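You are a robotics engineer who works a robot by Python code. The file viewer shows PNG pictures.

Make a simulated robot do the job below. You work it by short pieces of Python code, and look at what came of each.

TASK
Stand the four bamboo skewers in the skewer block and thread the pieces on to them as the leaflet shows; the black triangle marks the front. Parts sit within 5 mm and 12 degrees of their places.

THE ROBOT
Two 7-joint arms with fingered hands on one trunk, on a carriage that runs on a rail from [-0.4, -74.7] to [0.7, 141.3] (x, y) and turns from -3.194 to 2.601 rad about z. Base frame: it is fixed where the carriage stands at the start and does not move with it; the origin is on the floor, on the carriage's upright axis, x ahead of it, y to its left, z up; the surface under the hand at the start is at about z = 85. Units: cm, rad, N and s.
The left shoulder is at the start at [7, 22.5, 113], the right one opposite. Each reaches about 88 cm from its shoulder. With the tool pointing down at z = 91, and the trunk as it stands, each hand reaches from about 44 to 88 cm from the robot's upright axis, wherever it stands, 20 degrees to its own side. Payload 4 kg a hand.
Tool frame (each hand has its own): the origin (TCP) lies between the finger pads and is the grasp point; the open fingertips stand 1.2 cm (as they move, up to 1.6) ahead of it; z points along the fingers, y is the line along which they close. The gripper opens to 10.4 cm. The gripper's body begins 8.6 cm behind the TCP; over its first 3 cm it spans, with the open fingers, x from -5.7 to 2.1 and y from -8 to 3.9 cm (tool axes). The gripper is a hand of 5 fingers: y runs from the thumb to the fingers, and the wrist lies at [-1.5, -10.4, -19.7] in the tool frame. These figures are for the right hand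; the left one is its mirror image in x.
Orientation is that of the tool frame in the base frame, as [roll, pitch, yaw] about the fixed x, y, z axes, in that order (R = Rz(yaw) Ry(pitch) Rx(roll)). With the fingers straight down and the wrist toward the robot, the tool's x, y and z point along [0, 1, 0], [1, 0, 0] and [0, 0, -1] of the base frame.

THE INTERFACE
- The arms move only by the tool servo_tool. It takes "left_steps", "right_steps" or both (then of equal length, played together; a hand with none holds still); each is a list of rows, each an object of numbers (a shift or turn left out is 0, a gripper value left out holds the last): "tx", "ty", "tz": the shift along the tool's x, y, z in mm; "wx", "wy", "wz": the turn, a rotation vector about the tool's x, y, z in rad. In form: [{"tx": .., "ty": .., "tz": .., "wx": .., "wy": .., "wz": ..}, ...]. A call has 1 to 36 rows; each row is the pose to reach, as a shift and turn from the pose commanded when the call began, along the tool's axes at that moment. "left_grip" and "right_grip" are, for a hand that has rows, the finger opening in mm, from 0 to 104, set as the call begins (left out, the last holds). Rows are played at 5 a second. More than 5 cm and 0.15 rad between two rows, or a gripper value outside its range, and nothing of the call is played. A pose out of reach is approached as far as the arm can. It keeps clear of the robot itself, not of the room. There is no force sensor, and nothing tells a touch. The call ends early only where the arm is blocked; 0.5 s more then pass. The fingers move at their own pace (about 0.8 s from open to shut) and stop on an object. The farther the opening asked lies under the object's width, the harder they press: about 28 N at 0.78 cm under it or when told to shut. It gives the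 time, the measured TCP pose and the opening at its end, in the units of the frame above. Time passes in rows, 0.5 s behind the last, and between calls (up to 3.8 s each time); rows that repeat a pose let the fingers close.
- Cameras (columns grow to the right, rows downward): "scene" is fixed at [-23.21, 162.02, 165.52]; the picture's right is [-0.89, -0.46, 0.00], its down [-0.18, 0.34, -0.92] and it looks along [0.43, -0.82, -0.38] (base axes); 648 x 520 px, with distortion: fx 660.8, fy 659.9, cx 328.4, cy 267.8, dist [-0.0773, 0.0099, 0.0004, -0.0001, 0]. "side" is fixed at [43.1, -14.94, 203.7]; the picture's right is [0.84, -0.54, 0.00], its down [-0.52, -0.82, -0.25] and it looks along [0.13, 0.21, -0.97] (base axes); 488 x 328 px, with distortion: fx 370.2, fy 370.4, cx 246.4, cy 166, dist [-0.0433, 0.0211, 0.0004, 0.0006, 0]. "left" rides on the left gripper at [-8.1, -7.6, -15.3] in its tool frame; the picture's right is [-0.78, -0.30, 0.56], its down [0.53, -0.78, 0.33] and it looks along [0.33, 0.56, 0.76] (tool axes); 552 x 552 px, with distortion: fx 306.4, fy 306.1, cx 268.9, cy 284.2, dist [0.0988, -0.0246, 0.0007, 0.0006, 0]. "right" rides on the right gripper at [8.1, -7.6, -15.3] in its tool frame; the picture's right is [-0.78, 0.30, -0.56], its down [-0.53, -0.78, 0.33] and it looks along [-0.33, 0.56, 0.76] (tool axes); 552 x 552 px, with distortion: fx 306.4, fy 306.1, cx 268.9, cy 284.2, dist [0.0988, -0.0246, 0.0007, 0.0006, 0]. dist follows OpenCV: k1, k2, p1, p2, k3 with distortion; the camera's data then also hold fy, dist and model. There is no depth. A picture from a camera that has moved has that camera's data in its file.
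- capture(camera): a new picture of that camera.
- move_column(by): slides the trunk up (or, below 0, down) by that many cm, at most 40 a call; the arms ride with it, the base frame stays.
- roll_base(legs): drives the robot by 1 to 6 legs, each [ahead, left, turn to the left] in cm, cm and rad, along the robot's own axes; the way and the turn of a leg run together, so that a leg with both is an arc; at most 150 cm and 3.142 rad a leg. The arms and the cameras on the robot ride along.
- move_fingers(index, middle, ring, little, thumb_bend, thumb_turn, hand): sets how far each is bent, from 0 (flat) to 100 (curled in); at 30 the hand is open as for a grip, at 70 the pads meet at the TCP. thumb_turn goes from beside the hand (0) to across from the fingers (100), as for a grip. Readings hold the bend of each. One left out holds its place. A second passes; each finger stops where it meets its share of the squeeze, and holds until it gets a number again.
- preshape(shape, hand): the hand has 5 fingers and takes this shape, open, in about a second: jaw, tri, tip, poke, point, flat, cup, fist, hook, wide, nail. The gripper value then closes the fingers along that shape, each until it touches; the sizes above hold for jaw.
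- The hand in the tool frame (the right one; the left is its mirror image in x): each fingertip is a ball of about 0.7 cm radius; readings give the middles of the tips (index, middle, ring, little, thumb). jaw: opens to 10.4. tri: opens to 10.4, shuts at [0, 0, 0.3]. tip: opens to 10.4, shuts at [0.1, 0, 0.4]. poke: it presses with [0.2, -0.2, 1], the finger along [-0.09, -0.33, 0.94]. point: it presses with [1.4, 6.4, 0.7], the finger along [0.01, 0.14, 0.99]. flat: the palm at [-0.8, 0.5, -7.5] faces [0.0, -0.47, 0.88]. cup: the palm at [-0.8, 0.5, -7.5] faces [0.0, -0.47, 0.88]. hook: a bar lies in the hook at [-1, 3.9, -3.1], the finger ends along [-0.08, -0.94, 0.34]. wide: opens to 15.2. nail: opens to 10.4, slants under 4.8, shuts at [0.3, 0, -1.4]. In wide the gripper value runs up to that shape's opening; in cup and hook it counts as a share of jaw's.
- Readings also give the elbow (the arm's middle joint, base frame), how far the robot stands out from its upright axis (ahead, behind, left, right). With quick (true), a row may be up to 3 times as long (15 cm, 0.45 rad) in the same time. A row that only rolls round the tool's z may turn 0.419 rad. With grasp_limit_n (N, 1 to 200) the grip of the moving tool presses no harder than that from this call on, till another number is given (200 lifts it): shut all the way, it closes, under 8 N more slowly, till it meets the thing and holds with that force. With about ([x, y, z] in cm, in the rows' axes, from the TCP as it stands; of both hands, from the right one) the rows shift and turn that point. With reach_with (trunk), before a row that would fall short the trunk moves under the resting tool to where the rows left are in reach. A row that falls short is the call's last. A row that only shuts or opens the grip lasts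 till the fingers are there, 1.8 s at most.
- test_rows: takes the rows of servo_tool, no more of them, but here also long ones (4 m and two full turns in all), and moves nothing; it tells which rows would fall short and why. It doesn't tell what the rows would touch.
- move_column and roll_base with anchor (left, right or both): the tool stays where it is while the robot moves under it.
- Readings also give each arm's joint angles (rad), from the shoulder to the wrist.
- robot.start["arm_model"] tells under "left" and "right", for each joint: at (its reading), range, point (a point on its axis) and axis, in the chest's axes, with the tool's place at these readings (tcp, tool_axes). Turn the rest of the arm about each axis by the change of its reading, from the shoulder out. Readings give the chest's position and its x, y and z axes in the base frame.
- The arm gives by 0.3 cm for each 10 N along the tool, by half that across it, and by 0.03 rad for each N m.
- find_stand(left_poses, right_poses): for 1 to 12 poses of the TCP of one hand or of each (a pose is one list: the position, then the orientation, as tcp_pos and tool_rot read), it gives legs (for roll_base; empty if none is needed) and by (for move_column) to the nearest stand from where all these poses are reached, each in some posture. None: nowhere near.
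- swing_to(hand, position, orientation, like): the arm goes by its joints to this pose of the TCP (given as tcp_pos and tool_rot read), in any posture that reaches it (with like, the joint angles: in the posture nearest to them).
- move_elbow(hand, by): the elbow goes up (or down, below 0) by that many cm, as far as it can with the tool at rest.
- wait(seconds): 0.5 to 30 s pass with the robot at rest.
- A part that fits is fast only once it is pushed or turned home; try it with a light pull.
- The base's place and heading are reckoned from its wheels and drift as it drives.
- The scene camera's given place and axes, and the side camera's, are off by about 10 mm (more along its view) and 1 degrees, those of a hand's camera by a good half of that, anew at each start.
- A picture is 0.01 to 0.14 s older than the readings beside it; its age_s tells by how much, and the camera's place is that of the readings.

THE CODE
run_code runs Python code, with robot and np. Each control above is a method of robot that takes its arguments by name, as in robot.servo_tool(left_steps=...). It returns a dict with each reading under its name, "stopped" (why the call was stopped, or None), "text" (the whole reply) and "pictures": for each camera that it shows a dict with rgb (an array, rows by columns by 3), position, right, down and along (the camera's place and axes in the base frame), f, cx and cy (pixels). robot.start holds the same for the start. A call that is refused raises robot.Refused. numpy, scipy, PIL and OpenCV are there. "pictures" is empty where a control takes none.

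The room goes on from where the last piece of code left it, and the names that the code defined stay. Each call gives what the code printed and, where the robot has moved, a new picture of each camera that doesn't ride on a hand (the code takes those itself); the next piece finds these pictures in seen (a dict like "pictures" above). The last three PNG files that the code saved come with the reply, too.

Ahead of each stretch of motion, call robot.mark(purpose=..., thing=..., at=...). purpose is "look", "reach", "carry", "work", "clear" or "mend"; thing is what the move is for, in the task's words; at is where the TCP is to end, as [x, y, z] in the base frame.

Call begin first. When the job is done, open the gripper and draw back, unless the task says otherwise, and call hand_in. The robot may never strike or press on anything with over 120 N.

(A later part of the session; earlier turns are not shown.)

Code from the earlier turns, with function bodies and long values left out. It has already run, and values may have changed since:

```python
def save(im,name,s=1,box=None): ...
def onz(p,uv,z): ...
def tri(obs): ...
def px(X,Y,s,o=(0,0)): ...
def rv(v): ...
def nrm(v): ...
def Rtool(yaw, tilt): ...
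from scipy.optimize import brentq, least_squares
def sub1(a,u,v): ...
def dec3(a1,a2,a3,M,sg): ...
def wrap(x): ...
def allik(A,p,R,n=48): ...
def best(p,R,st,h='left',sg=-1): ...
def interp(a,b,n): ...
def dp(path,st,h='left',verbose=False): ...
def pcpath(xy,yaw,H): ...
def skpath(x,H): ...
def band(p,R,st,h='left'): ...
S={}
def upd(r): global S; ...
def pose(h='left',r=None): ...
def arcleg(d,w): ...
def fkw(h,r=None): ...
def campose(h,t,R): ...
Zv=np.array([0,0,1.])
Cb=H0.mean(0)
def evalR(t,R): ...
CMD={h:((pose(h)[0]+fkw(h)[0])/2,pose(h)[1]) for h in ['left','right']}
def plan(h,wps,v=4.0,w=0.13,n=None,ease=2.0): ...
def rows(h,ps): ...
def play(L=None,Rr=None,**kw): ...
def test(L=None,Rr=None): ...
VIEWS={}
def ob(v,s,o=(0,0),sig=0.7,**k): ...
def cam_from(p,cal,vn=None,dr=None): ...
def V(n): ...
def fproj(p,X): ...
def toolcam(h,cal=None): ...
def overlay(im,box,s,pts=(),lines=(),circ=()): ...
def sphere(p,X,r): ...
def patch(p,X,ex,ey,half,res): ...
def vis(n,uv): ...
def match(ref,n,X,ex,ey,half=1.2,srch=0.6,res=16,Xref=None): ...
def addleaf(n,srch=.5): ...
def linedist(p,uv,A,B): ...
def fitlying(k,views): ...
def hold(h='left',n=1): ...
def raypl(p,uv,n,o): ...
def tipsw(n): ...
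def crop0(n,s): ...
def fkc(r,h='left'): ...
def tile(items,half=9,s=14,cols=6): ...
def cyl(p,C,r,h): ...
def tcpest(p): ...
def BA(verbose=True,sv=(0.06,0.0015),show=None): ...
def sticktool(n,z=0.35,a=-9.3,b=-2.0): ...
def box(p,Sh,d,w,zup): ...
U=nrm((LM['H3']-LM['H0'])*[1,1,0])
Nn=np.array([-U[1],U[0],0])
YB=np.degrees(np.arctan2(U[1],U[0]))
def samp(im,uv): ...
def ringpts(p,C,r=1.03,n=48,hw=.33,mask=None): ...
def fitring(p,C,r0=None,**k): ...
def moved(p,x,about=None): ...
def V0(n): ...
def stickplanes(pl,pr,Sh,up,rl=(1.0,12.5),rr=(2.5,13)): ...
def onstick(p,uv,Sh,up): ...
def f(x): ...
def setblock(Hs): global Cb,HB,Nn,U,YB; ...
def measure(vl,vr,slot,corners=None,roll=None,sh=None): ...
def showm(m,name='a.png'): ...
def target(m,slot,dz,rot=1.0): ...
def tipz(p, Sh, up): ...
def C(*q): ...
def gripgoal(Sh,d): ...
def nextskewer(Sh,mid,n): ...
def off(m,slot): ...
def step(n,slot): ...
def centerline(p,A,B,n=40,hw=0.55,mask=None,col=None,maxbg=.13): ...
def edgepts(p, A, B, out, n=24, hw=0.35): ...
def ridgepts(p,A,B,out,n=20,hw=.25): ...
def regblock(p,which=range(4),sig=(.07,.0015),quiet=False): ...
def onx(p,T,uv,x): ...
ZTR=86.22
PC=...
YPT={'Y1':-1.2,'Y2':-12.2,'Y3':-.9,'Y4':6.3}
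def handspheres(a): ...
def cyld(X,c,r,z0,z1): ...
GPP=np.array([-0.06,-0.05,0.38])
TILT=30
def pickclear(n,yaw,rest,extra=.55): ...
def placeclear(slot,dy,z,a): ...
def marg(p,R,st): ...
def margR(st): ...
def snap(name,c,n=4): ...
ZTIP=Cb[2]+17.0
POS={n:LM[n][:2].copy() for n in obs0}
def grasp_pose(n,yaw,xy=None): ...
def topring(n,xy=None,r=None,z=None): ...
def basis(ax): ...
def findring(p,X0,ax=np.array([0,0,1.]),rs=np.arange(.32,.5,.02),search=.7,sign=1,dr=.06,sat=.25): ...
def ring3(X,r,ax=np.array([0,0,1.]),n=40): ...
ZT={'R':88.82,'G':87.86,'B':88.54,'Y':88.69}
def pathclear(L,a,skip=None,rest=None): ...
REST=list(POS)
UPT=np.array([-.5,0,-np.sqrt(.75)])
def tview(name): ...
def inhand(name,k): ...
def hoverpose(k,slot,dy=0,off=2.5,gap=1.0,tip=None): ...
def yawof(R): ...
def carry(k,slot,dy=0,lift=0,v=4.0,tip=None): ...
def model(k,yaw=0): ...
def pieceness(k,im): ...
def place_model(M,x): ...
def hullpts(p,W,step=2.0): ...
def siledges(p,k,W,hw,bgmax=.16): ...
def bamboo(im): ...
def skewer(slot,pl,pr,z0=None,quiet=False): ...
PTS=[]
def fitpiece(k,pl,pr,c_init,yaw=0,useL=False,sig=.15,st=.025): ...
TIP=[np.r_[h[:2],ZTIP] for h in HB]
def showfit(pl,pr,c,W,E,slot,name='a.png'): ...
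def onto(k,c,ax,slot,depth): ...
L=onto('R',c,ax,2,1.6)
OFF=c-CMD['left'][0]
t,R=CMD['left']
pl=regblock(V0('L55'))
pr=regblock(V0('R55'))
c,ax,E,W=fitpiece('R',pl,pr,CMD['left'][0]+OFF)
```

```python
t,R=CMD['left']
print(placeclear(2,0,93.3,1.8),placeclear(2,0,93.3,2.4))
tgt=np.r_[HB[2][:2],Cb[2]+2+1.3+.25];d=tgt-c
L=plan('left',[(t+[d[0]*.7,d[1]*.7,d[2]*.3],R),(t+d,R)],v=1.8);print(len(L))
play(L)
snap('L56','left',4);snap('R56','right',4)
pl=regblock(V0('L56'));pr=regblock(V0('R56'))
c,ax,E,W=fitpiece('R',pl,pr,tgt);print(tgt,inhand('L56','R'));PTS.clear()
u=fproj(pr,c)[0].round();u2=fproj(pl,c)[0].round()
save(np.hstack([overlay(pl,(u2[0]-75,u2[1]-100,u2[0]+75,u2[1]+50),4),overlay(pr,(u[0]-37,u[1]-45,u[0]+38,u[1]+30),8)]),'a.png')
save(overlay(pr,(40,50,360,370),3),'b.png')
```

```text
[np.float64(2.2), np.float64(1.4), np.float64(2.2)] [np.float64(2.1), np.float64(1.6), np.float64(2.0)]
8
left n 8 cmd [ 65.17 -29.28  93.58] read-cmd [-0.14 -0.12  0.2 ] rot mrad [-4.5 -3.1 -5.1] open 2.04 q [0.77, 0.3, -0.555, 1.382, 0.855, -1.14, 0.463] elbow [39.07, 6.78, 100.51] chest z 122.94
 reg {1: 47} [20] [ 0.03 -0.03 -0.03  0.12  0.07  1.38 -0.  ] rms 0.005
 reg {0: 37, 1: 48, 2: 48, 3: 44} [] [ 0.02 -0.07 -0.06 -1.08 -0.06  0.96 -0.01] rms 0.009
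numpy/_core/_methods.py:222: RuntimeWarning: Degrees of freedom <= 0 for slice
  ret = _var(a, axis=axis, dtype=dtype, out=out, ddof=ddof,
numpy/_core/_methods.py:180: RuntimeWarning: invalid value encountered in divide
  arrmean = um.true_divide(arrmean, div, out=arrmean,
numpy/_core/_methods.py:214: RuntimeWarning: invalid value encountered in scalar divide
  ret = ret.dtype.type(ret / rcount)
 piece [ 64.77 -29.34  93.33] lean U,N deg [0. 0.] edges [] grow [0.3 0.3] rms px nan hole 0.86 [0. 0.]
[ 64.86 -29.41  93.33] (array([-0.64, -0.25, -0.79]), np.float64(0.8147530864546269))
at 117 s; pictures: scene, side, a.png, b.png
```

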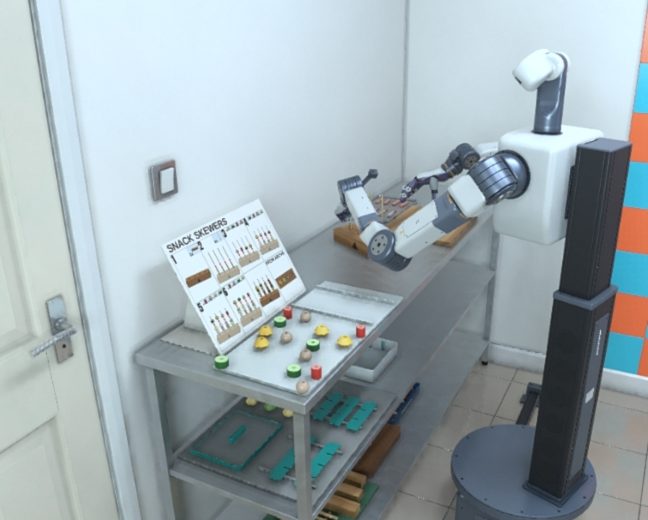

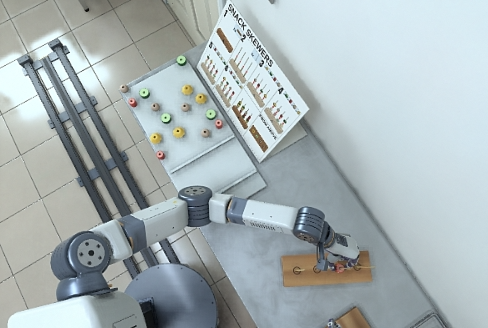

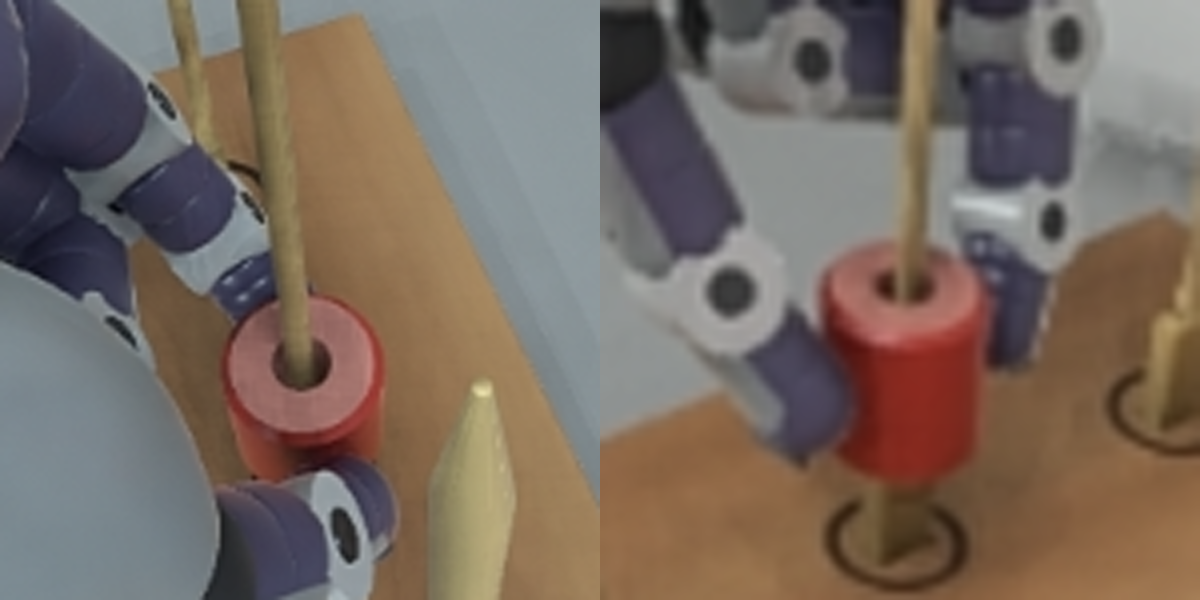

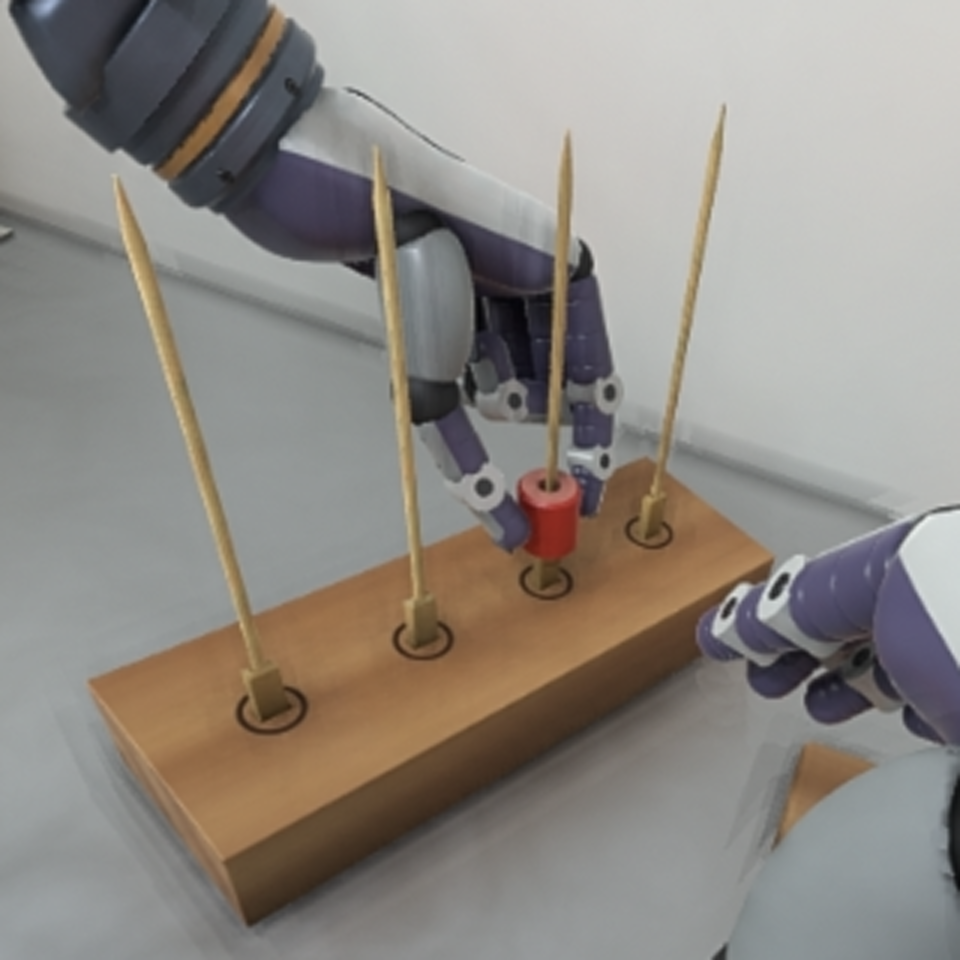

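```python
t,R=CMD['left']
robot.mark(purpose='clear',thing='red piece',at=[float(x) for x in t+Nn*6+Zv*3])
play(hold(),left_grip=36)
snap('L57','left',4);snap('R57','right',4)
pl=regblock(V0('L57'));pr=regblock(V0('R57'))
save(np.hstack([overlay(VIEWS['R56'],(u[0]-37,u[1]-45,u[0]+38,u[1]+30),8),overlay(pr,(u[0]-37,u[1]-45,u[0]+38,u[1]+30),8)]),'a.png')
for v in ('R56','R57'):
    p=regblock(V0(v),quiet=True);zs=np.linspace(90.5,96,111);uv=fproj(p,np.c_[np.tile(HB[2][:2]+nrm((p['position']-HB[2])[:2])*1.1,(111,1)),zs]);im=samp(p['rgb'].astype(np.float32),uv[None])[0];y=(im[:,0]-im[:,1])/im.mean(1)
    print(v,zs[y>.75].min(),zs[y>.75].max())
```

```text
left n 1 cmd [ 65.17 -29.28  93.58] read-cmd [-0.13 -0.11  0.22] rot mrad [-3.6 -1.5 -3.1] open 3.56 q [0.77, 0.302, -0.555, 1.382, 0.855, -1.14, 0.463] elbow [39.07, 6.78, 100.51] chest z 122.94
 reg {1: 46, 2: 10} [20] [ 0.01 -0.06 -0.01  0.    0.06  1.32 -0.  ] rms 0.009
 reg {0: 37, 1: 48, 2: 39, 3: 43} [] [ 0.02 -0.06 -0.06 -1.04 -0.01  0.91 -0.01] rms 0.01
R56 91.95 94.65
R57 91.85 94.45
at 118 s; pictures: scene, side, a.png
```

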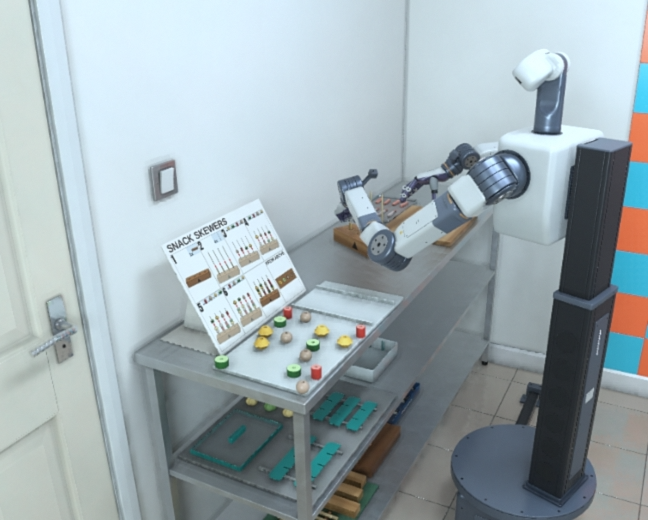

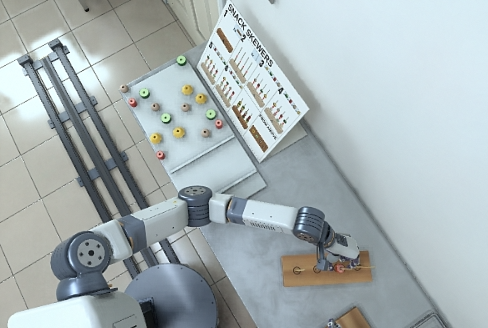

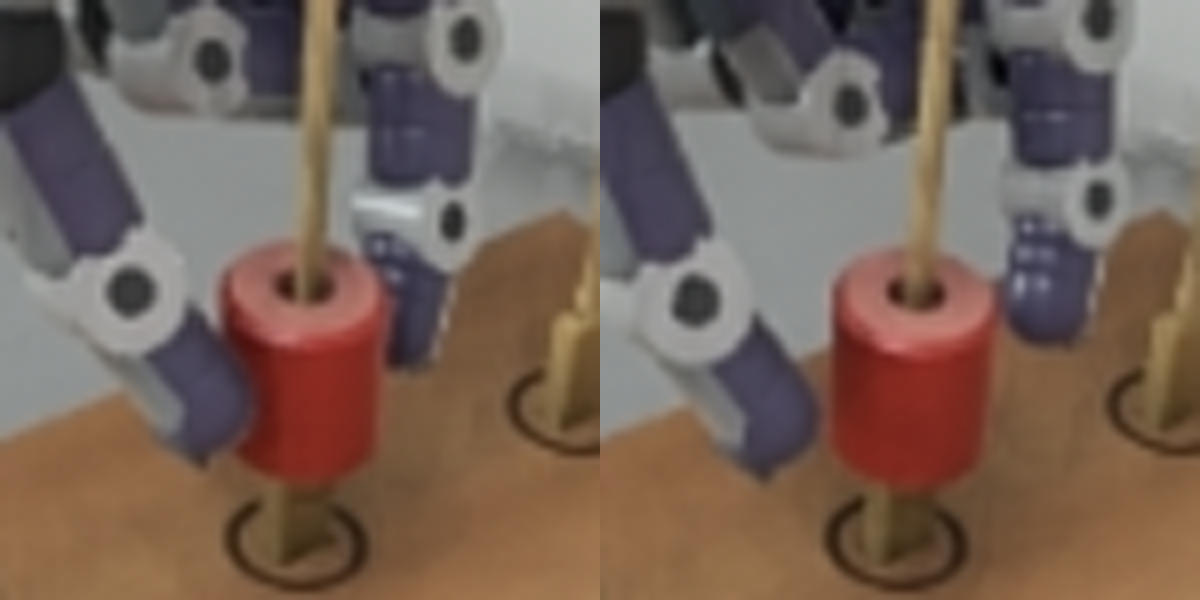

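```python
STACK={0:[],1:[],2:['R'],3:[]}
def stackclear(L,a,skip=None):
    h=handspheres(a);out=[]
    for t,R in L:
        X=t+h[:,:3]@R.T;c=9
        for i,st in STACK.items():
            z=Cb[2]+2
            for k in st:
                hh=PC[k]['h']
                if k=='Y': c=min(c,(cyld(X,HB[i],1.95,z+hh/2-.15,z+hh/2+.15)-h[:,3]).min(),(cyld(X,HB[i],1.45,z+.55,z+hh-.55)-h[:,3]).min())
                else: c=min(c,(cyld(X,HB[i],PC[k]['r'],z+(.4 if k=='B' else 0),z+hh-(.4 if k=='B' else 0))-h[:,3]).min())
                z+=hh
        out.append(round(float(c),1))
    return out
def retreat():
    t,R=CMD['left'];return plan('left',[(t+Nn*3.2+Zv*.5,R),(t+Nn*6.5+Zv*2,R)],v=2.2)
def reachpath(n,yaw,back=3.6):
    t0,R0=CMD['left'];y0=yawof(R0);t,R=grasp_pose(n,yaw);te=t-R[:,2]*back
    b=np.r_[59,6,max(101,t0[2]+1)];d=nrm((te-b)*[1,1,0]);a=te-d*5.5+Zv*5.2;a2=te-d*.9+Zv*2.0
    w=[(t0+[-.5,7,0]+Zv*(b[2]-t0[2])*.45,Rtool(y0+(yaw-y0)*.06,TILT)),(b,Rtool(y0+(yaw-y0)*.4,TILT))]
    if te[1]>38: m=(b+a)/2;m[2]=100;m[0]=min(m[0]+1,56.5);w.append((m,Rtool(y0+(yaw-y0)*.72,TILT)))
    w+=[(a,Rtool(y0+(yaw-y0)*.97,TILT)),(a2,R),(te,R)]
    return plan('left',w,v=4.0,ease=4)
L=retreat();print(stackclear(L,2.45),pathclear(L,2.45))
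play(L)
L=reachpath('G4',50);print(len(L),pathclear(L,2.95))
for t,R in L: print(t.round(1),round(yawof(R)),end='; ')
r=test(L)
```

```text
[0.5, 1.4, 3.1, 4.5, 5.1] [1.5, 2.4, 4.1, 5.4, 6.0]
left n 5 cmd [ 68.32 -23.59  95.58] read-cmd [-0.03 -0.26 -0.06] rot mrad [-3.6 -1.5 -3.1] open 3.57 q [0.803, 0.386, -0.49, 1.34, 0.972, -1.18, 0.351] elbow [40.13, 9.5, 102.26] chest z 122.94
26 [6.7, 7.8, 9.0, 8.9, 8.4, 8.1, 6.7, 6.9, 7.5, 8.2, 8.8, 9.0, 9.0, 9.0, 9.0, 9.0, 9.0, 9.0, 8.8, 8.1, 7.3, 6.6, 5.5, 3.9, 2.8, 2.3]
[ 68.3 -22.9  95.9] -29; [ 68.3 -21.4  96.5] -28; [ 68.1 -18.9  97.4] -26; [ 67.7 -15.7  98.2] -23; [ 66.7 -12.1  98.9] -20; [65.2 -8.5 99.6] -16; [ 63.4  -4.9 100.2] -11; [ 61.5  -1.3 100.6] -6; [ 60.    2.3 100.9] -2; [ 59.    6.1 101. ] 3; [ 58.4   9.9 101. ] 7; [ 57.8  13.7 100.9] 11; [ 57.3  17.7 100.7] 16; [ 56.9  21.6 100.5] 20; [ 56.6  25.5 100.3] 24; [ 56.5  29.4 100. ] 28; [56.7 33.4 99.7] 31; [57.1 37.3 99.2] 35; [57.6 41.3 98.6] 39; [58.1 45.2 97.9] 42; [58.6 49.  97. ] 45; [58.8 52.6 95.9] 47; [58.8 55.7 94.4] 49; [58.8 57.6 92.7] 50; [58.8 58.3 91.3] 50; [58.8 58.6 90.6] 50; every row is in reach
left fingertips at the last pose, as now bent (base frame): [[60.5, 60.2, 90.1], [56.1, 60.1, 94.1], [54.4, 61.1, 94.0], [53.4, 61.8, 94.0], [57.1, 56.3, 90.2]]
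at 120 s; pictures: scene, side
```

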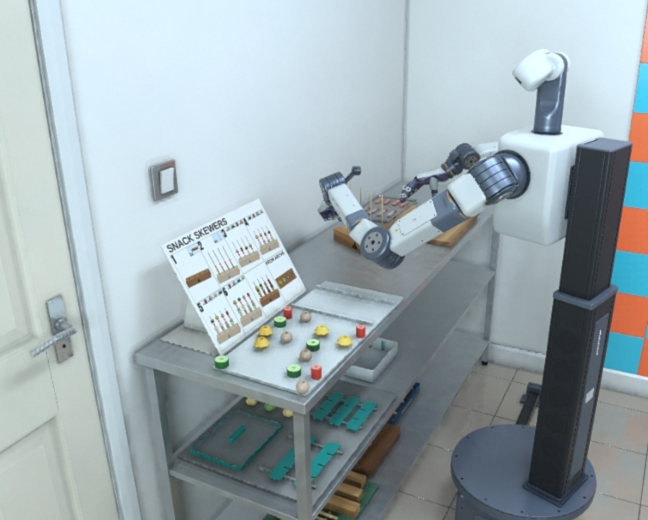

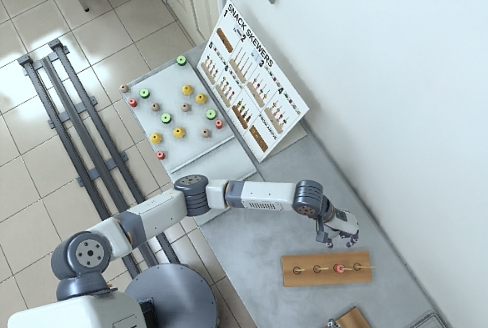

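```python
NV=[60]
def shots(cams=('left','right'),n=4):
    NV[0]+=1;names=[{'left':'L','right':'R','side':'si','scene':'sc'}[c]+str(NV[0]) for c in cams]
    for nm,c in zip(names,cams): snap(nm,c,n)
    return names
def cmdcam(name):
    # left camera placed by the commanded pose
    p=VIEWS[name];t,R=p['cmd'];q=dict(toolcam('left'));q['rgb']=p['rgb']
    for k in ('right','down','along'): q[k]=R@q[k]
    q['position']=t+R@q['position'];return q
def lookpiece(n,name='a.png',search=.9):
    v,=shots(('left',));p=V0(v);pc_=cmdcam(v);k=n[0]
    X,r,s=findring(p,np.r_[POS[n],ZT[k]],rs=np.array([.42,.44]),sat=.12,search=search)
    Xc=onz(pc_,fproj(p,X),ZT[k])[0]
    print(v,n,'read',X[:2]-POS[n],'cmd',Xc[:2]-POS[n],'score',round(s,2))
    oth=[]
    for o in REST:
        Xo=np.r_[POS[o],ZT[o[0]]];u=fproj(p,Xo)[0]
        if o!=n and nrm(Xo-p['position'])@p['along']>.6 and 15<u.min() and u.max()<537:
            Y,_,so=findring(p,Xo,rs=np.array([.42,.44]),sat=.12,search=.5);oth.append((o,(Y-Xo)[:2].round(2).tolist(),round(float(so),2)))
    print('  others',oth)
    save(overlay(p,(100,150,500,550),2,[fproj(p,np.r_[POS[o],ZT[o[0]]])[0] for o in REST if nrm(np.r_[POS[o],88]-p['position'])@p['along']>.6],[fproj(p,ring3(X,r))]),name)
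    return X,Xc,s
t,R=grasp_pose('G4',50)
robot.mark(purpose='reach',thing='green piece',at=[float(x) for x in t])
play(L,left_grip=44)
X,Xc,s=lookpiece('G4')
```

```text
left n 26 cmd [58.75 58.58 90.56] read-cmd [-0.16 -0.11 -0.2 ] rot mrad [-3.9  1.5  1.2] open 4.22 q [-0.152, 1.004, 0.932, 0.831, 1.103, -0.948, 0.147] elbow [21.11, 34.18, 106.02] chest z 123.04
L61 G4 read [0.07 0.05] cmd [0.21 0.2 ] score 1.0
  others [('Y2', [0.04, 0.1], 0.99)]
at 126 s; pictures: scene, side, a.png
```

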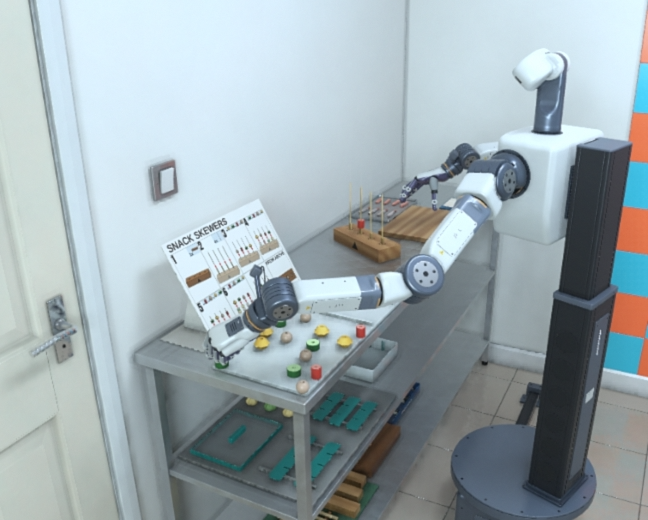

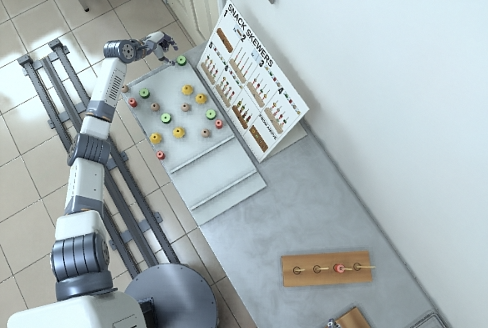

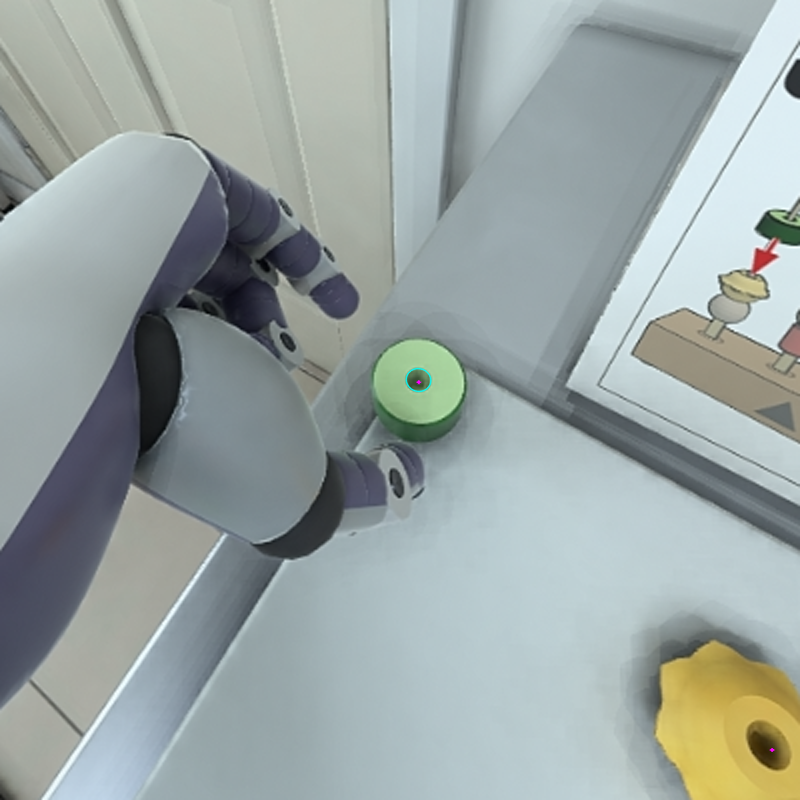

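```python
def descend(n,X,yaw,dz=0):
    e=pose()[0]-CMD['left'][0];t,R=grasp_pose(n,yaw,X[:2]);t=t-e*[.8,.8,.6]+[0,0,dz];t0=CMD['left'][0]
    d=t-t0;lat=d-R[:,2]*(d@R[:,2])
    L=plan('left',[(t0+lat*.8+(d-lat)*.4,R),(t,R)],v=1.3)
    print('clear',pathclear(L,PC[n[0]]['g']+1.3,skip=n));play(L)
    return ingrip(n)
def ingrip(n,name='a.png'):
    k=n[0];v,=shots(('left',),3);q=tview(v);hh=ZT[k]-ZTR-PC[k]['gz'];X,r,s=findring(q,GPP+UPT*hh,UPT,rs=np.array([.42,.44]),search=.8,sat=.12);d=X-GPP-UPT*hh;lat=np.cross([0,1,0],UPT)
    print(v,'in grip: side %.2f along pinch %.2f score %.2f'%(d@lat,d[1],s),'open',S['left_opening'],'tips',S['left_fingertips'][0],S['left_fingertips'][4],'tip z',(pose()[0]+pose()[1]@GPP)[2]-ZTR)
    W=model(k,YPT.get(n,0)-GY)@Rtool(0,TILT)+X-UPT*PC[k]['h']/2;H,uv=hullpts(q,W)
    save(overlay(q,(200,260,360,420),4,[fproj(q,X)[0]],[uv[np.r_[H[:,0],H[:1,0]].astype(int)]]),name)
    return d@lat,d[1],s
GY=50
g=descend('G4',X,50)
if abs(g[0])<.2 and abs(g[1])<.35:
    play(hold(),left_grip=0,grasp_limit_n=5);g=ingrip('G4','b.png')
```

```text
clear [7.0, 6.4, 5.5, 4.9, 4.6]
left n 5 cmd [60.33 57.55 87.56] read-cmd [ 0.02 -0.19 -0.16] rot mrad [-3.9  1.5  1.2] open 4.22 q [-0.042, 0.99, 0.829, 0.744, 1.098, -0.88, 0.105] elbow [23.13, 33.12, 105.55] chest z 123.04
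L62 in grip: side -0.15 along pinch -0.12 score 1.00 open 4.22 tips [0.0, 2.9, 0.43] [0.05, -3.07, 0.31] tip z 0.8814518562596021
left n 1 cmd [60.33 57.55 87.56] read-cmd [ 0.02 -0.17 -0.13] rot mrad [-3.9  1.5  1.2] open 2.98 q [-0.042, 0.99, 0.831, 0.745, 1.096, -0.878, 0.105] elbow [23.13, 33.12, 105.55] chest z 123.04
L63 in grip: side -0.19 along pinch 0.08 score 1.00 open 2.98 tips [0.02, 2.15, 0.46] [0.04, -2.2, 0.31] tip z 0.9114518562596032
at 128 s; pictures: scene, side, a.png, b.png
```

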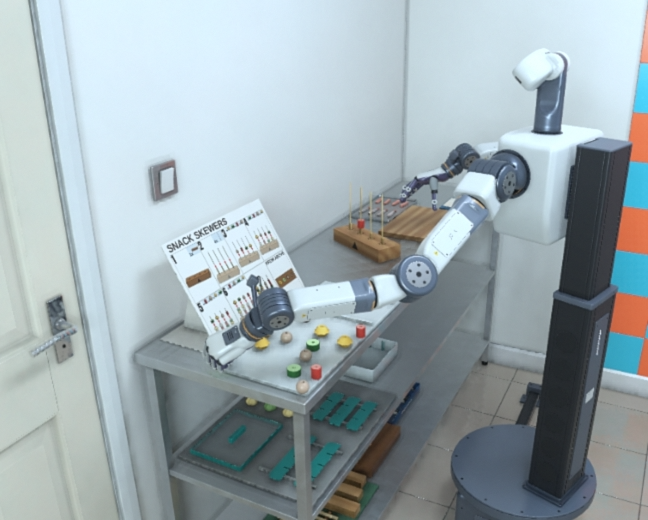

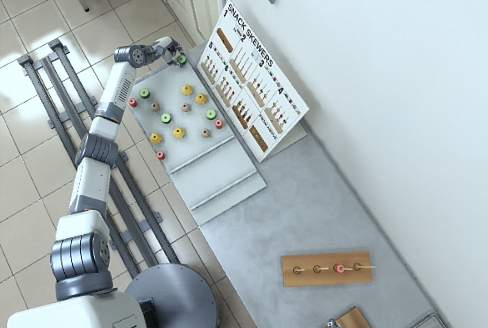

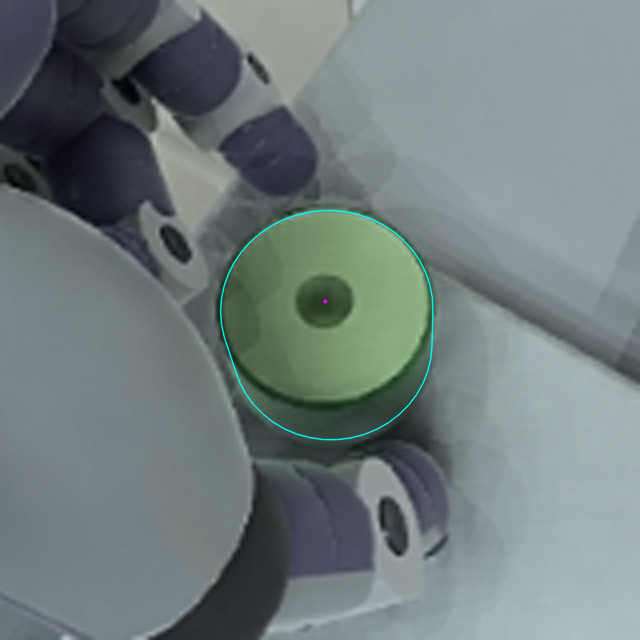

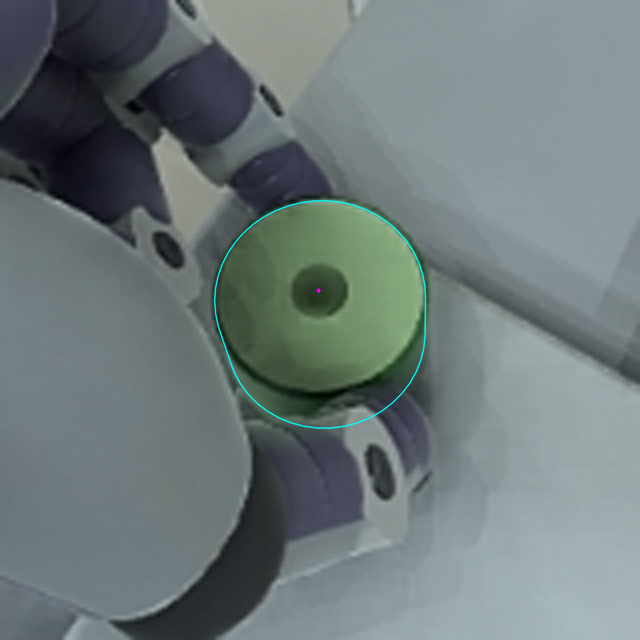

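```python
def seat(slot): return Cb[2]+2+sum(PC[k]['h'] for k in STACK[slot])
def docarry(n,slot,dy=0):
    k=n[0];REST.remove(n)
    L=carry(k,slot,dy,lift=3.2,tip=TIP[slot]);cl=pathclear(L,PC[k]['g']+.6);print(len(L),'clear',cl[:5],min(cl[5:]))
    r=robot.test_rows(left_steps=rows('left',L))
    if 'every row is in reach' not in r['text']: print(r['text']);REST.append(n);return False
    robot.mark(purpose='carry',thing={'R':'red','G':'green','B':'brown','Y':'yellow'}[k]+' piece',at=[float(x) for x in np.r_[HB[slot][:2],seat(slot)+PC[k]['gz']+.5]])
    play(L);return True
def centre_cmd(k): return CMD['left'][0]+CMD['left'][1]@GPP+Zv*(PC[k]['h']/2-PC[k]['gz'])
def measure(n,slot,tip=True,cinit=None):
    global pl,pr
    k=n[0];a,b=shots();pl=regblock(V0(a),quiet=True);pr=regblock(V0(b),quiet=True)
    q=tview(a);hh=ZT[k]-ZTR-PC[k]['gz'];X,r,s=findring(q,GPP+UPT*hh,UPT,rs=np.array([.42,.44]),search=.8,sat=.12);d=X-GPP-UPT*hh
    print(a,'in grip: side %.2f along %.2f score %.2f'%(d@np.cross([0,1,0],UPT),d[1],s),'open',S['left_opening'],'reg',(pl['position']-V0(a)['position']).round(2),(pr['position']-V0(b)['position']).round(2))
    PTS.clear()
    if tip: TIP[slot]=skewer(slot,pl,pr,z0=seat(slot)+.8)
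    c,ax,E,W=fitpiece(k,pl,pr,centre_cmd(k) if cinit is None else cinit,yaw=YPT.get(n,0)-GY+yawof(CMD['left'][1]));print('  vs cmd',c-centre_cmd(k))
    showfit(pl,pr,c,W,E,slot);return c,ax
if docarry('G4',1): c,ax=measure('G4',1)
```

```text
25 clear [4.7, 5.4, 4.4, 5.6, 6.5] 3.3
left n 25 cmd [ 61.21 -23.72 109.  ] read-cmd [-0.02 -0.15  0.17] rot mrad [-4.5 -3.1 -0.1] open 2.95 q [0.969, 0.538, -0.593, 1.714, 1.072, -1.382, 0.737] elbow [43.06, 13.34, 107.62] chest z 122.9
L64 in grip: side -0.19 along 0.05 score 0.99 open 2.95 reg [-0.02 -0.05 -0.18] [ 0.01 -0.05 -0.05]
 tip 1 [ 59.86 -26.08 106.78] off U,N [0.03 0.49] [(40, 0.1, -0.0), (34, 0.04, 0.02)] cond [1.06 0.94]
 piece [ 61.13 -23.81 108.49] lean U,N deg [-0.6  0.2] edges [32] grow [0.29 0.3 ] rms px 0.32 hole 0.99 [0. 0.]
  vs cmd [ 0.08  0.1  -0.1 ]
at 134 s; pictures: scene, side, a.png
```

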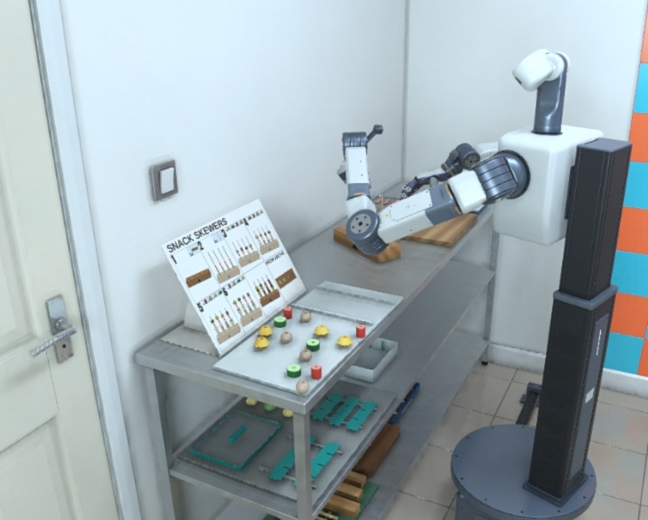

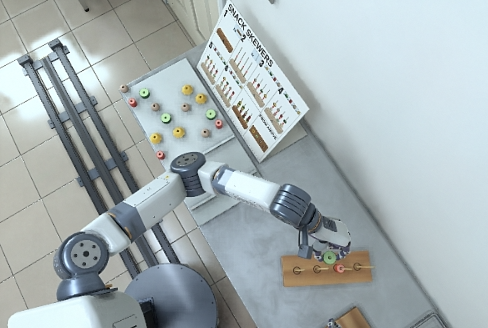

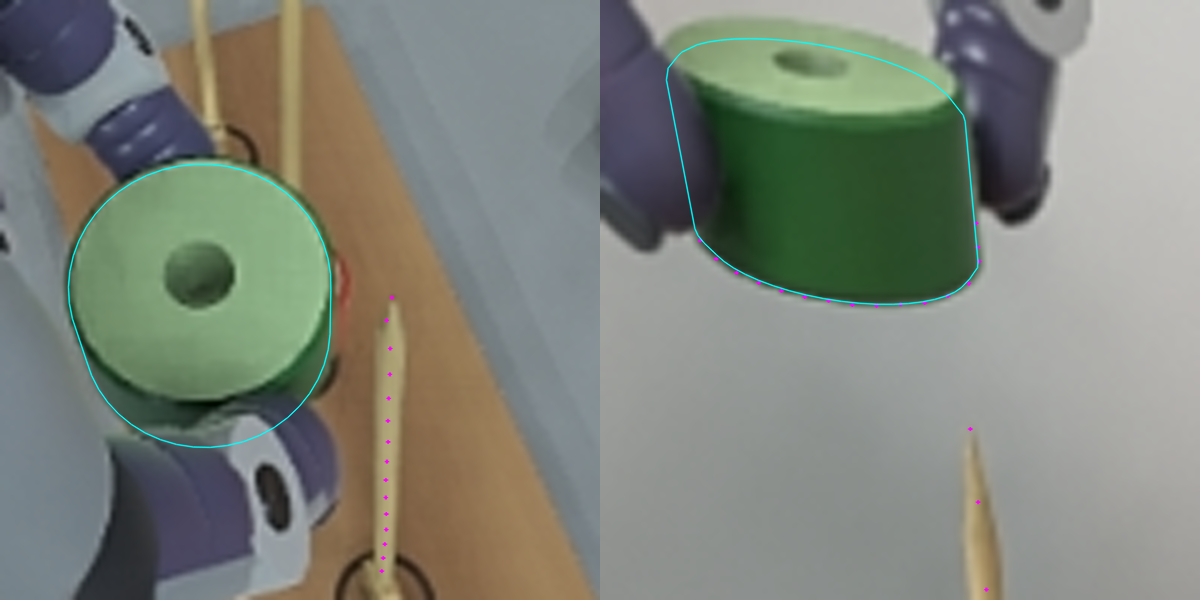

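```python
def holeR(pr,Xtop): 
    X,r,s=findring(pr,Xtop,rs=np.array([.42,.44]),search=1.2,sat=.15,dr=.12);return fproj(pr,X)[0],s
def heights(k,pl,pr,c,ur):
    Xh,r,sc=findring(pl,c+Zv*PC[k]['h']/2,rs=np.array([.42,.44]),search=.8,sat=.12);T,res=tri([(pl,fproj(pl,Xh)[0]),(pr,ur)]);print('top',T,res)
    M=model(k);e=siledges(pr,k,M+c,4);e=e[e[:,4]>-.45]
    def f(z):
        W=M*[z[1],z[1],1]+T-Zv*PC[k]['h']/2;W[M[:,2]<0,2]-=z[0];W[:,:2]+=z[2]*np.cross(Zv,nrm((T-pr['position'])*[1,1,0]))[:2];uv=fproj(pr,W);q=uv[e[:,0].astype(int)]*(1-e[:,2:3])+uv[e[:,1].astype(int)]*e[:,2:3];return np.r_[((e[:,5:7]-q)*e[:,3:5]).sum(1)-.2,(z[1]-1)*20,z[2]*10]
    r=least_squares(f,[0,1,0],loss='soft_l1');print(k,'h',PC[k]['h']+r.x[0],'r',PC[k]['r']*r.x[1],r.x[2],r.fun.std())
u=fproj(pr,(c+TIP[1])/2)[0].round();ur=np.array(px(811-600,62,6,u-50));print(ur,holeR(pr,c+Zv*1))
heights('G',pl,pr,c,ur)
pl_,pr_=regblock(V0('L54'),quiet=True),regblock(V0('R54'),quiet=True);c_=np.array([64.86,-29.5,106.5]);u=fproj(pr_,(c_+TIP[2])/2)[0].round();ur=np.array(px(906-600,191,6,u-50));print(ur,holeR(pr_,c_+Zv*1.3))
heights('R',pl_,pr_,c_,ur)
```

```text
[138.75  36.92] (array([138.07,  37.15]), np.float64(0.8700160778004024))
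top [ 61.07 -23.78 109.5 ] [array([ 0. , -0.4]), array([-0.3,  0.1])]
G h 1.814333405270413 r 1.5986842966754826 -0.055021989862872066 0.36268461023050463
[232.58  75.42] (array([251.59,  79.27]), np.float64(0.8412650133917725))
top [ 64.78 -29.47 107.98] [array([-0.2,  0.7]), array([ 0.5, -0.2])]
R h 2.7873961288667077 r 1.1601309954031862 -0.040841953775379566 0.23779899652426528
at 134 s; pictures: none, as the robot has not moved
```

```python
ZTR=86.04
PC['R'].update(h=2.8,gz=1.45);PC['G'].update(h=1.8,gz=1.07);PC['B'].update(h=2.5,gz=1.28);PC['Y'].update(h=2.65,gz=1.36)
def model(k,yaw=0):
    a=np.linspace(0,2*np.pi,48,endpoint=False);hh=PC[k]['h']/2;r=PC[k]['r']
    if k in 'RG': pr_=[(r-.13,hh),(r,hh-.13)]
    if k=='B': pr_=[(r*np.cos(x),r*np.sin(x)) for x in np.linspace(0,np.arcsin(hh/r),8)]
    if k=='Y': pr_=[(.95,hh)]
    P=[np.c_[r*np.cos(a),r*np.sin(a),np.full(48,z*s)] for r,z in pr_ for s in (1,-1)]
    if k=='Y':
        b=np.radians(yaw+45*np.arange(8));P.append(np.c_[1.97*np.cos(b),1.97*np.sin(b),np.zeros(8)])
    return np.concatenate(P)
c,ax,E,W=fitpiece('G',pl,pr,centre_cmd('G'))
OFF=c-CMD['left'][0]
L=onto('G',c,ax,1,2.2);play(L)
c,ax=measure('G4',1,tip=False,cinit=CMD['left'][0]+OFF)
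```

```text
piece [ 61.09 -23.81 108.57] lean U,N deg [-1.   1.5] edges [32] grow [0.23 0.3 ] rms px 0.3 hole 0.99 [-0.  -1.3]
left n 9 cmd [ 59.98 -25.96 105.91] read-cmd [-0.19 -0.1   0.21] rot mrad [-7.1 -1.6 -1. ] open 2.85 q [0.918, 0.503, -0.634, 1.735, 1.0, -1.335, 0.771] elbow [42.56, 12.63, 105.63] chest z 122.9
L65 in grip: side -0.22 along 0.11 score 0.99 open 2.85 reg [ 0.   -0.1  -0.15] [ 0.02 -0.05 -0.06]
 piece [ 59.84 -26.11 105.59] lean U,N deg [-0.2  0.7] edges [25] grow [0.26 0.3 ] rms px 0.28 hole 0.99 [-0.  -0.8]
  vs cmd [0.02 0.04 0.15]
at 136 s; pictures: scene, side, a.png
```

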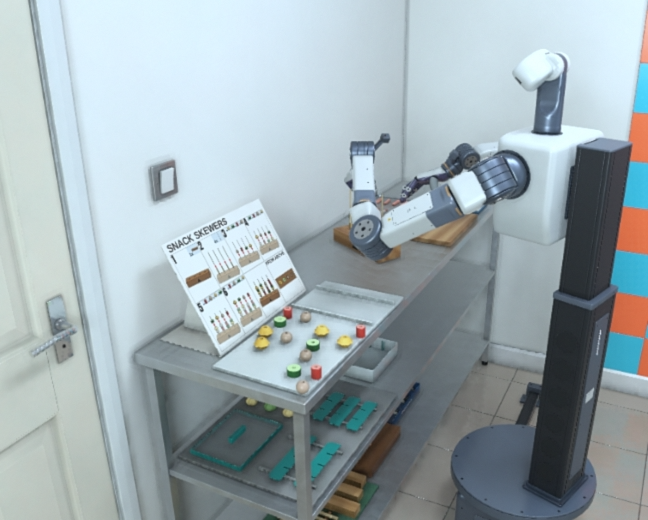

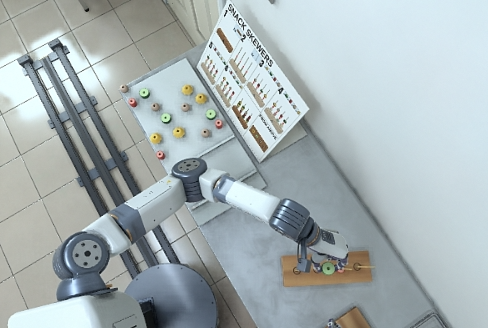

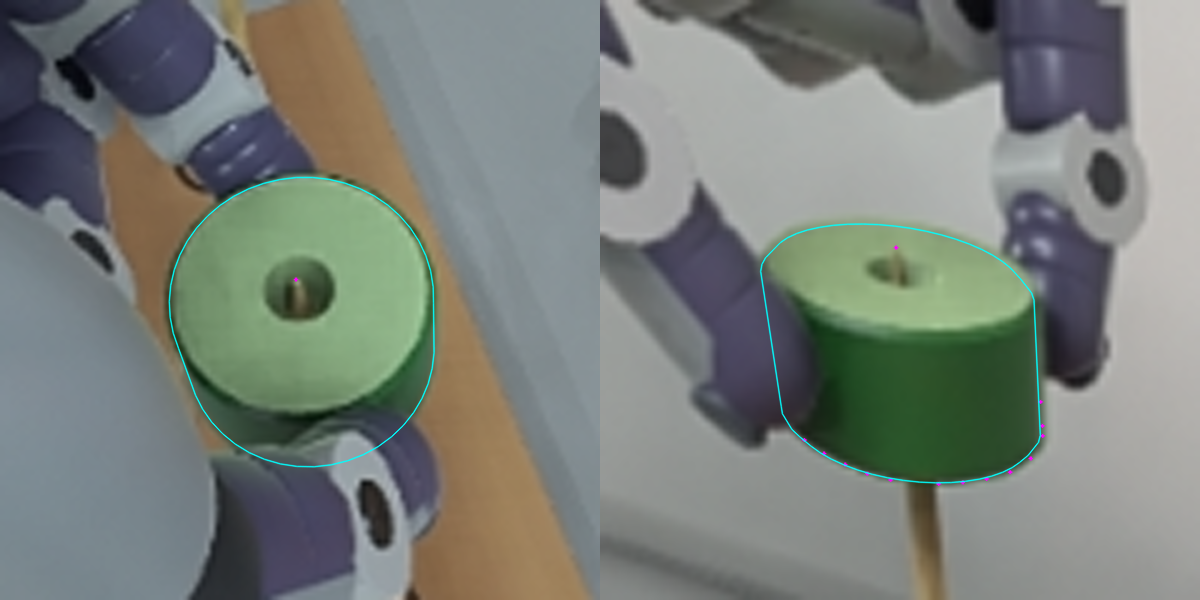

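```python
def slide(n,slot,c,gap=.3):
    k=n[0];t,R=CMD['left'];tgt=np.r_[HB[slot][:2],seat(slot)+PC[k]['h']/2+gap];d=tgt-c
    L=plan('left',[(t+[d[0]*.35,d[1]*.35,d[2]*.3],R),(t+d,R)],v=2.0)
    a=PC[k]['g']+.7+.45
    print('slide clear',min(pathclear(L,a)[3:]),stackclear(L[-1:],a),placeclear(slot,yawof(R)-YB,tgt[2],a))
    return L
def letgo(n,slot,name='b.png',extra=9):
    k=n[0];t,R=CMD['left']
    a,b=shots(n=2);i0=VIEWS[b]
    robot.mark(purpose='clear',thing={'R':'red','G':'green','B':'brown','Y':'yellow'}[k]+' piece',at=[float(x) for x in t+Nn*6.5+Zv*2])
    STACK[slot].append(k)
    play(hold()+retreat(),left_grip=round(PC[k]['g']*20+extra))
    a2,b2=shots(n=3)
    save(np.hstack([overlay(i0,(40,60,340,360),2),overlay(VIEWS[b2],(40,60,340,360),2)]),name)
    save(np.hstack([overlay(VIEWS[a],(170,220,410,460),2.5),overlay(VIEWS[a2],(200,200,500,500),2)]),'c.png')
L=slide('G4',1,c);play(L)
a,b=shots();save(np.hstack([overlay(VIEWS[a],(170,220,410,460),2.5),overlay(VIEWS[b],(80,150,280,350),3)]),'a.png')
```

```text
slide clear 1.5 [0.9] [np.float64(1.9), np.float64(1.6), np.float64(1.8)]
left n 8 cmd [ 59.73 -26.35  93.3 ] read-cmd [-0.08 -0.07  0.18] rot mrad [-7.1 -1.6 -1. ] open 2.85 q [0.7, 0.496, -0.686, 1.656, 0.895, -1.091, 0.663] elbow [37.87, 13.57, 100.68] chest z 122.9
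at 138 s; pictures: scene, side, a.png
```

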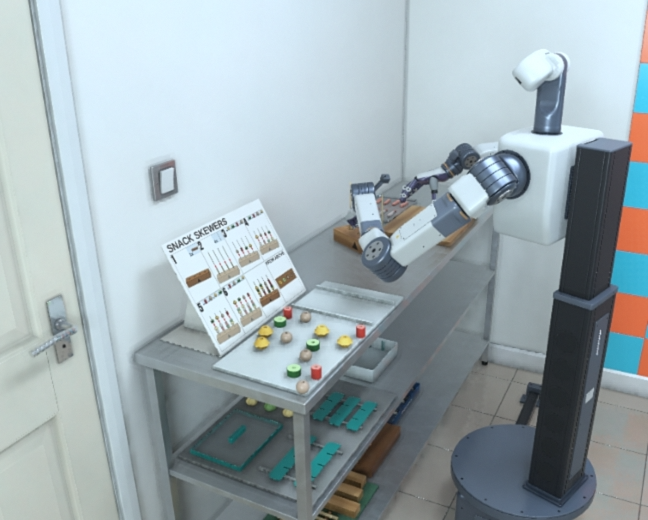

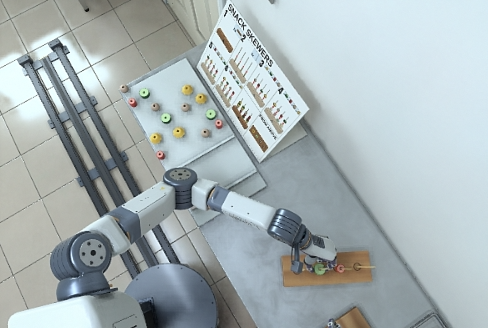

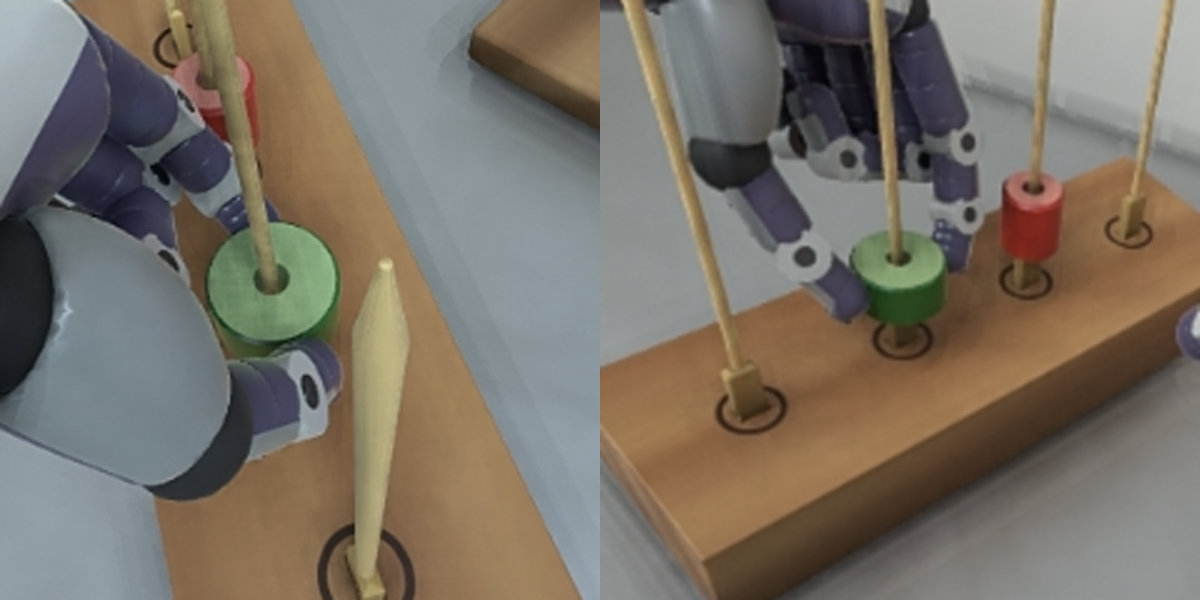

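```python
NAME={'R':'red piece','G':'green piece','B':'brown piece','Y':'yellow piece'}
def doreach(n,yaw):
    global GY
    k=n[0];L=reachpath(n,yaw);cl=pathclear(L,PC[k]['g']+1.35);print(len(L),'reach clear',min(cl[:-4]),cl[-4:],'pickclear',round(pickclear(n,yaw,REST),2))
    t,R=grasp_pose(n,yaw);r=robot.test_rows(left_steps=rows('left',L+[(t,R)]))
    if 'every row is in reach' not in r['text'] or min(cl)<1.2: print(r['text'],cl);return None
    robot.mark(purpose='reach',thing=NAME[k],at=[float(x) for x in t]);GY=yaw
    play(L,left_grip=round(PC[k]['g']*20+12))
    return lookpiece(n)
letgo('G4',1)
print([(y,round(pickclear('B4',y,REST),2)) for y in range(0,90,10)])
out=doreach('B4',50)
```

```text
left n 6 cmd [ 62.88 -20.66  95.3 ] read-cmd [-0.2  -0.28  0.12] rot mrad [-5.3 -2.6 -1.1] open 4.21 q [0.717, 0.597, -0.614, 1.625, 1.044, -1.107, 0.543] elbow [38.48, 16.53, 102.29] chest z 122.9
[(0, np.float64(3.47)), (10, np.float64(3.91)), (20, np.float64(4.23)), (30, np.float64(3.77)), (40, np.float64(3.32)), (50, np.float64(2.9)), (60, np.float64(2.51)), (70, np.float64(2.2)), (80, np.float64(1.79))]
26 reach clear 6.3 [5.1, 3.5, 2.4, 2.0] pickclear 2.9
left n 26 cmd [36.52 59.79 90.74] read-cmd [ 0.04 -0.02 -0.41] rot mrad [-5.9 -0.8 -1.8] open 4.15 q [-0.717, 0.648, 1.456, 1.229, 1.333, -1.11, -0.009] elbow [4.43, 32.18, 103.21] chest z 122.89
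L69 B4 read [0.07 0.12] cmd [0.13 0.1 ] score 1.0
  others [('G3', [0.11, 0.09], 0.99), ('R2', [0.08, 0.11], 1.0)]
at 146 s; pictures: scene, side, b.png, c.png, a.png
```

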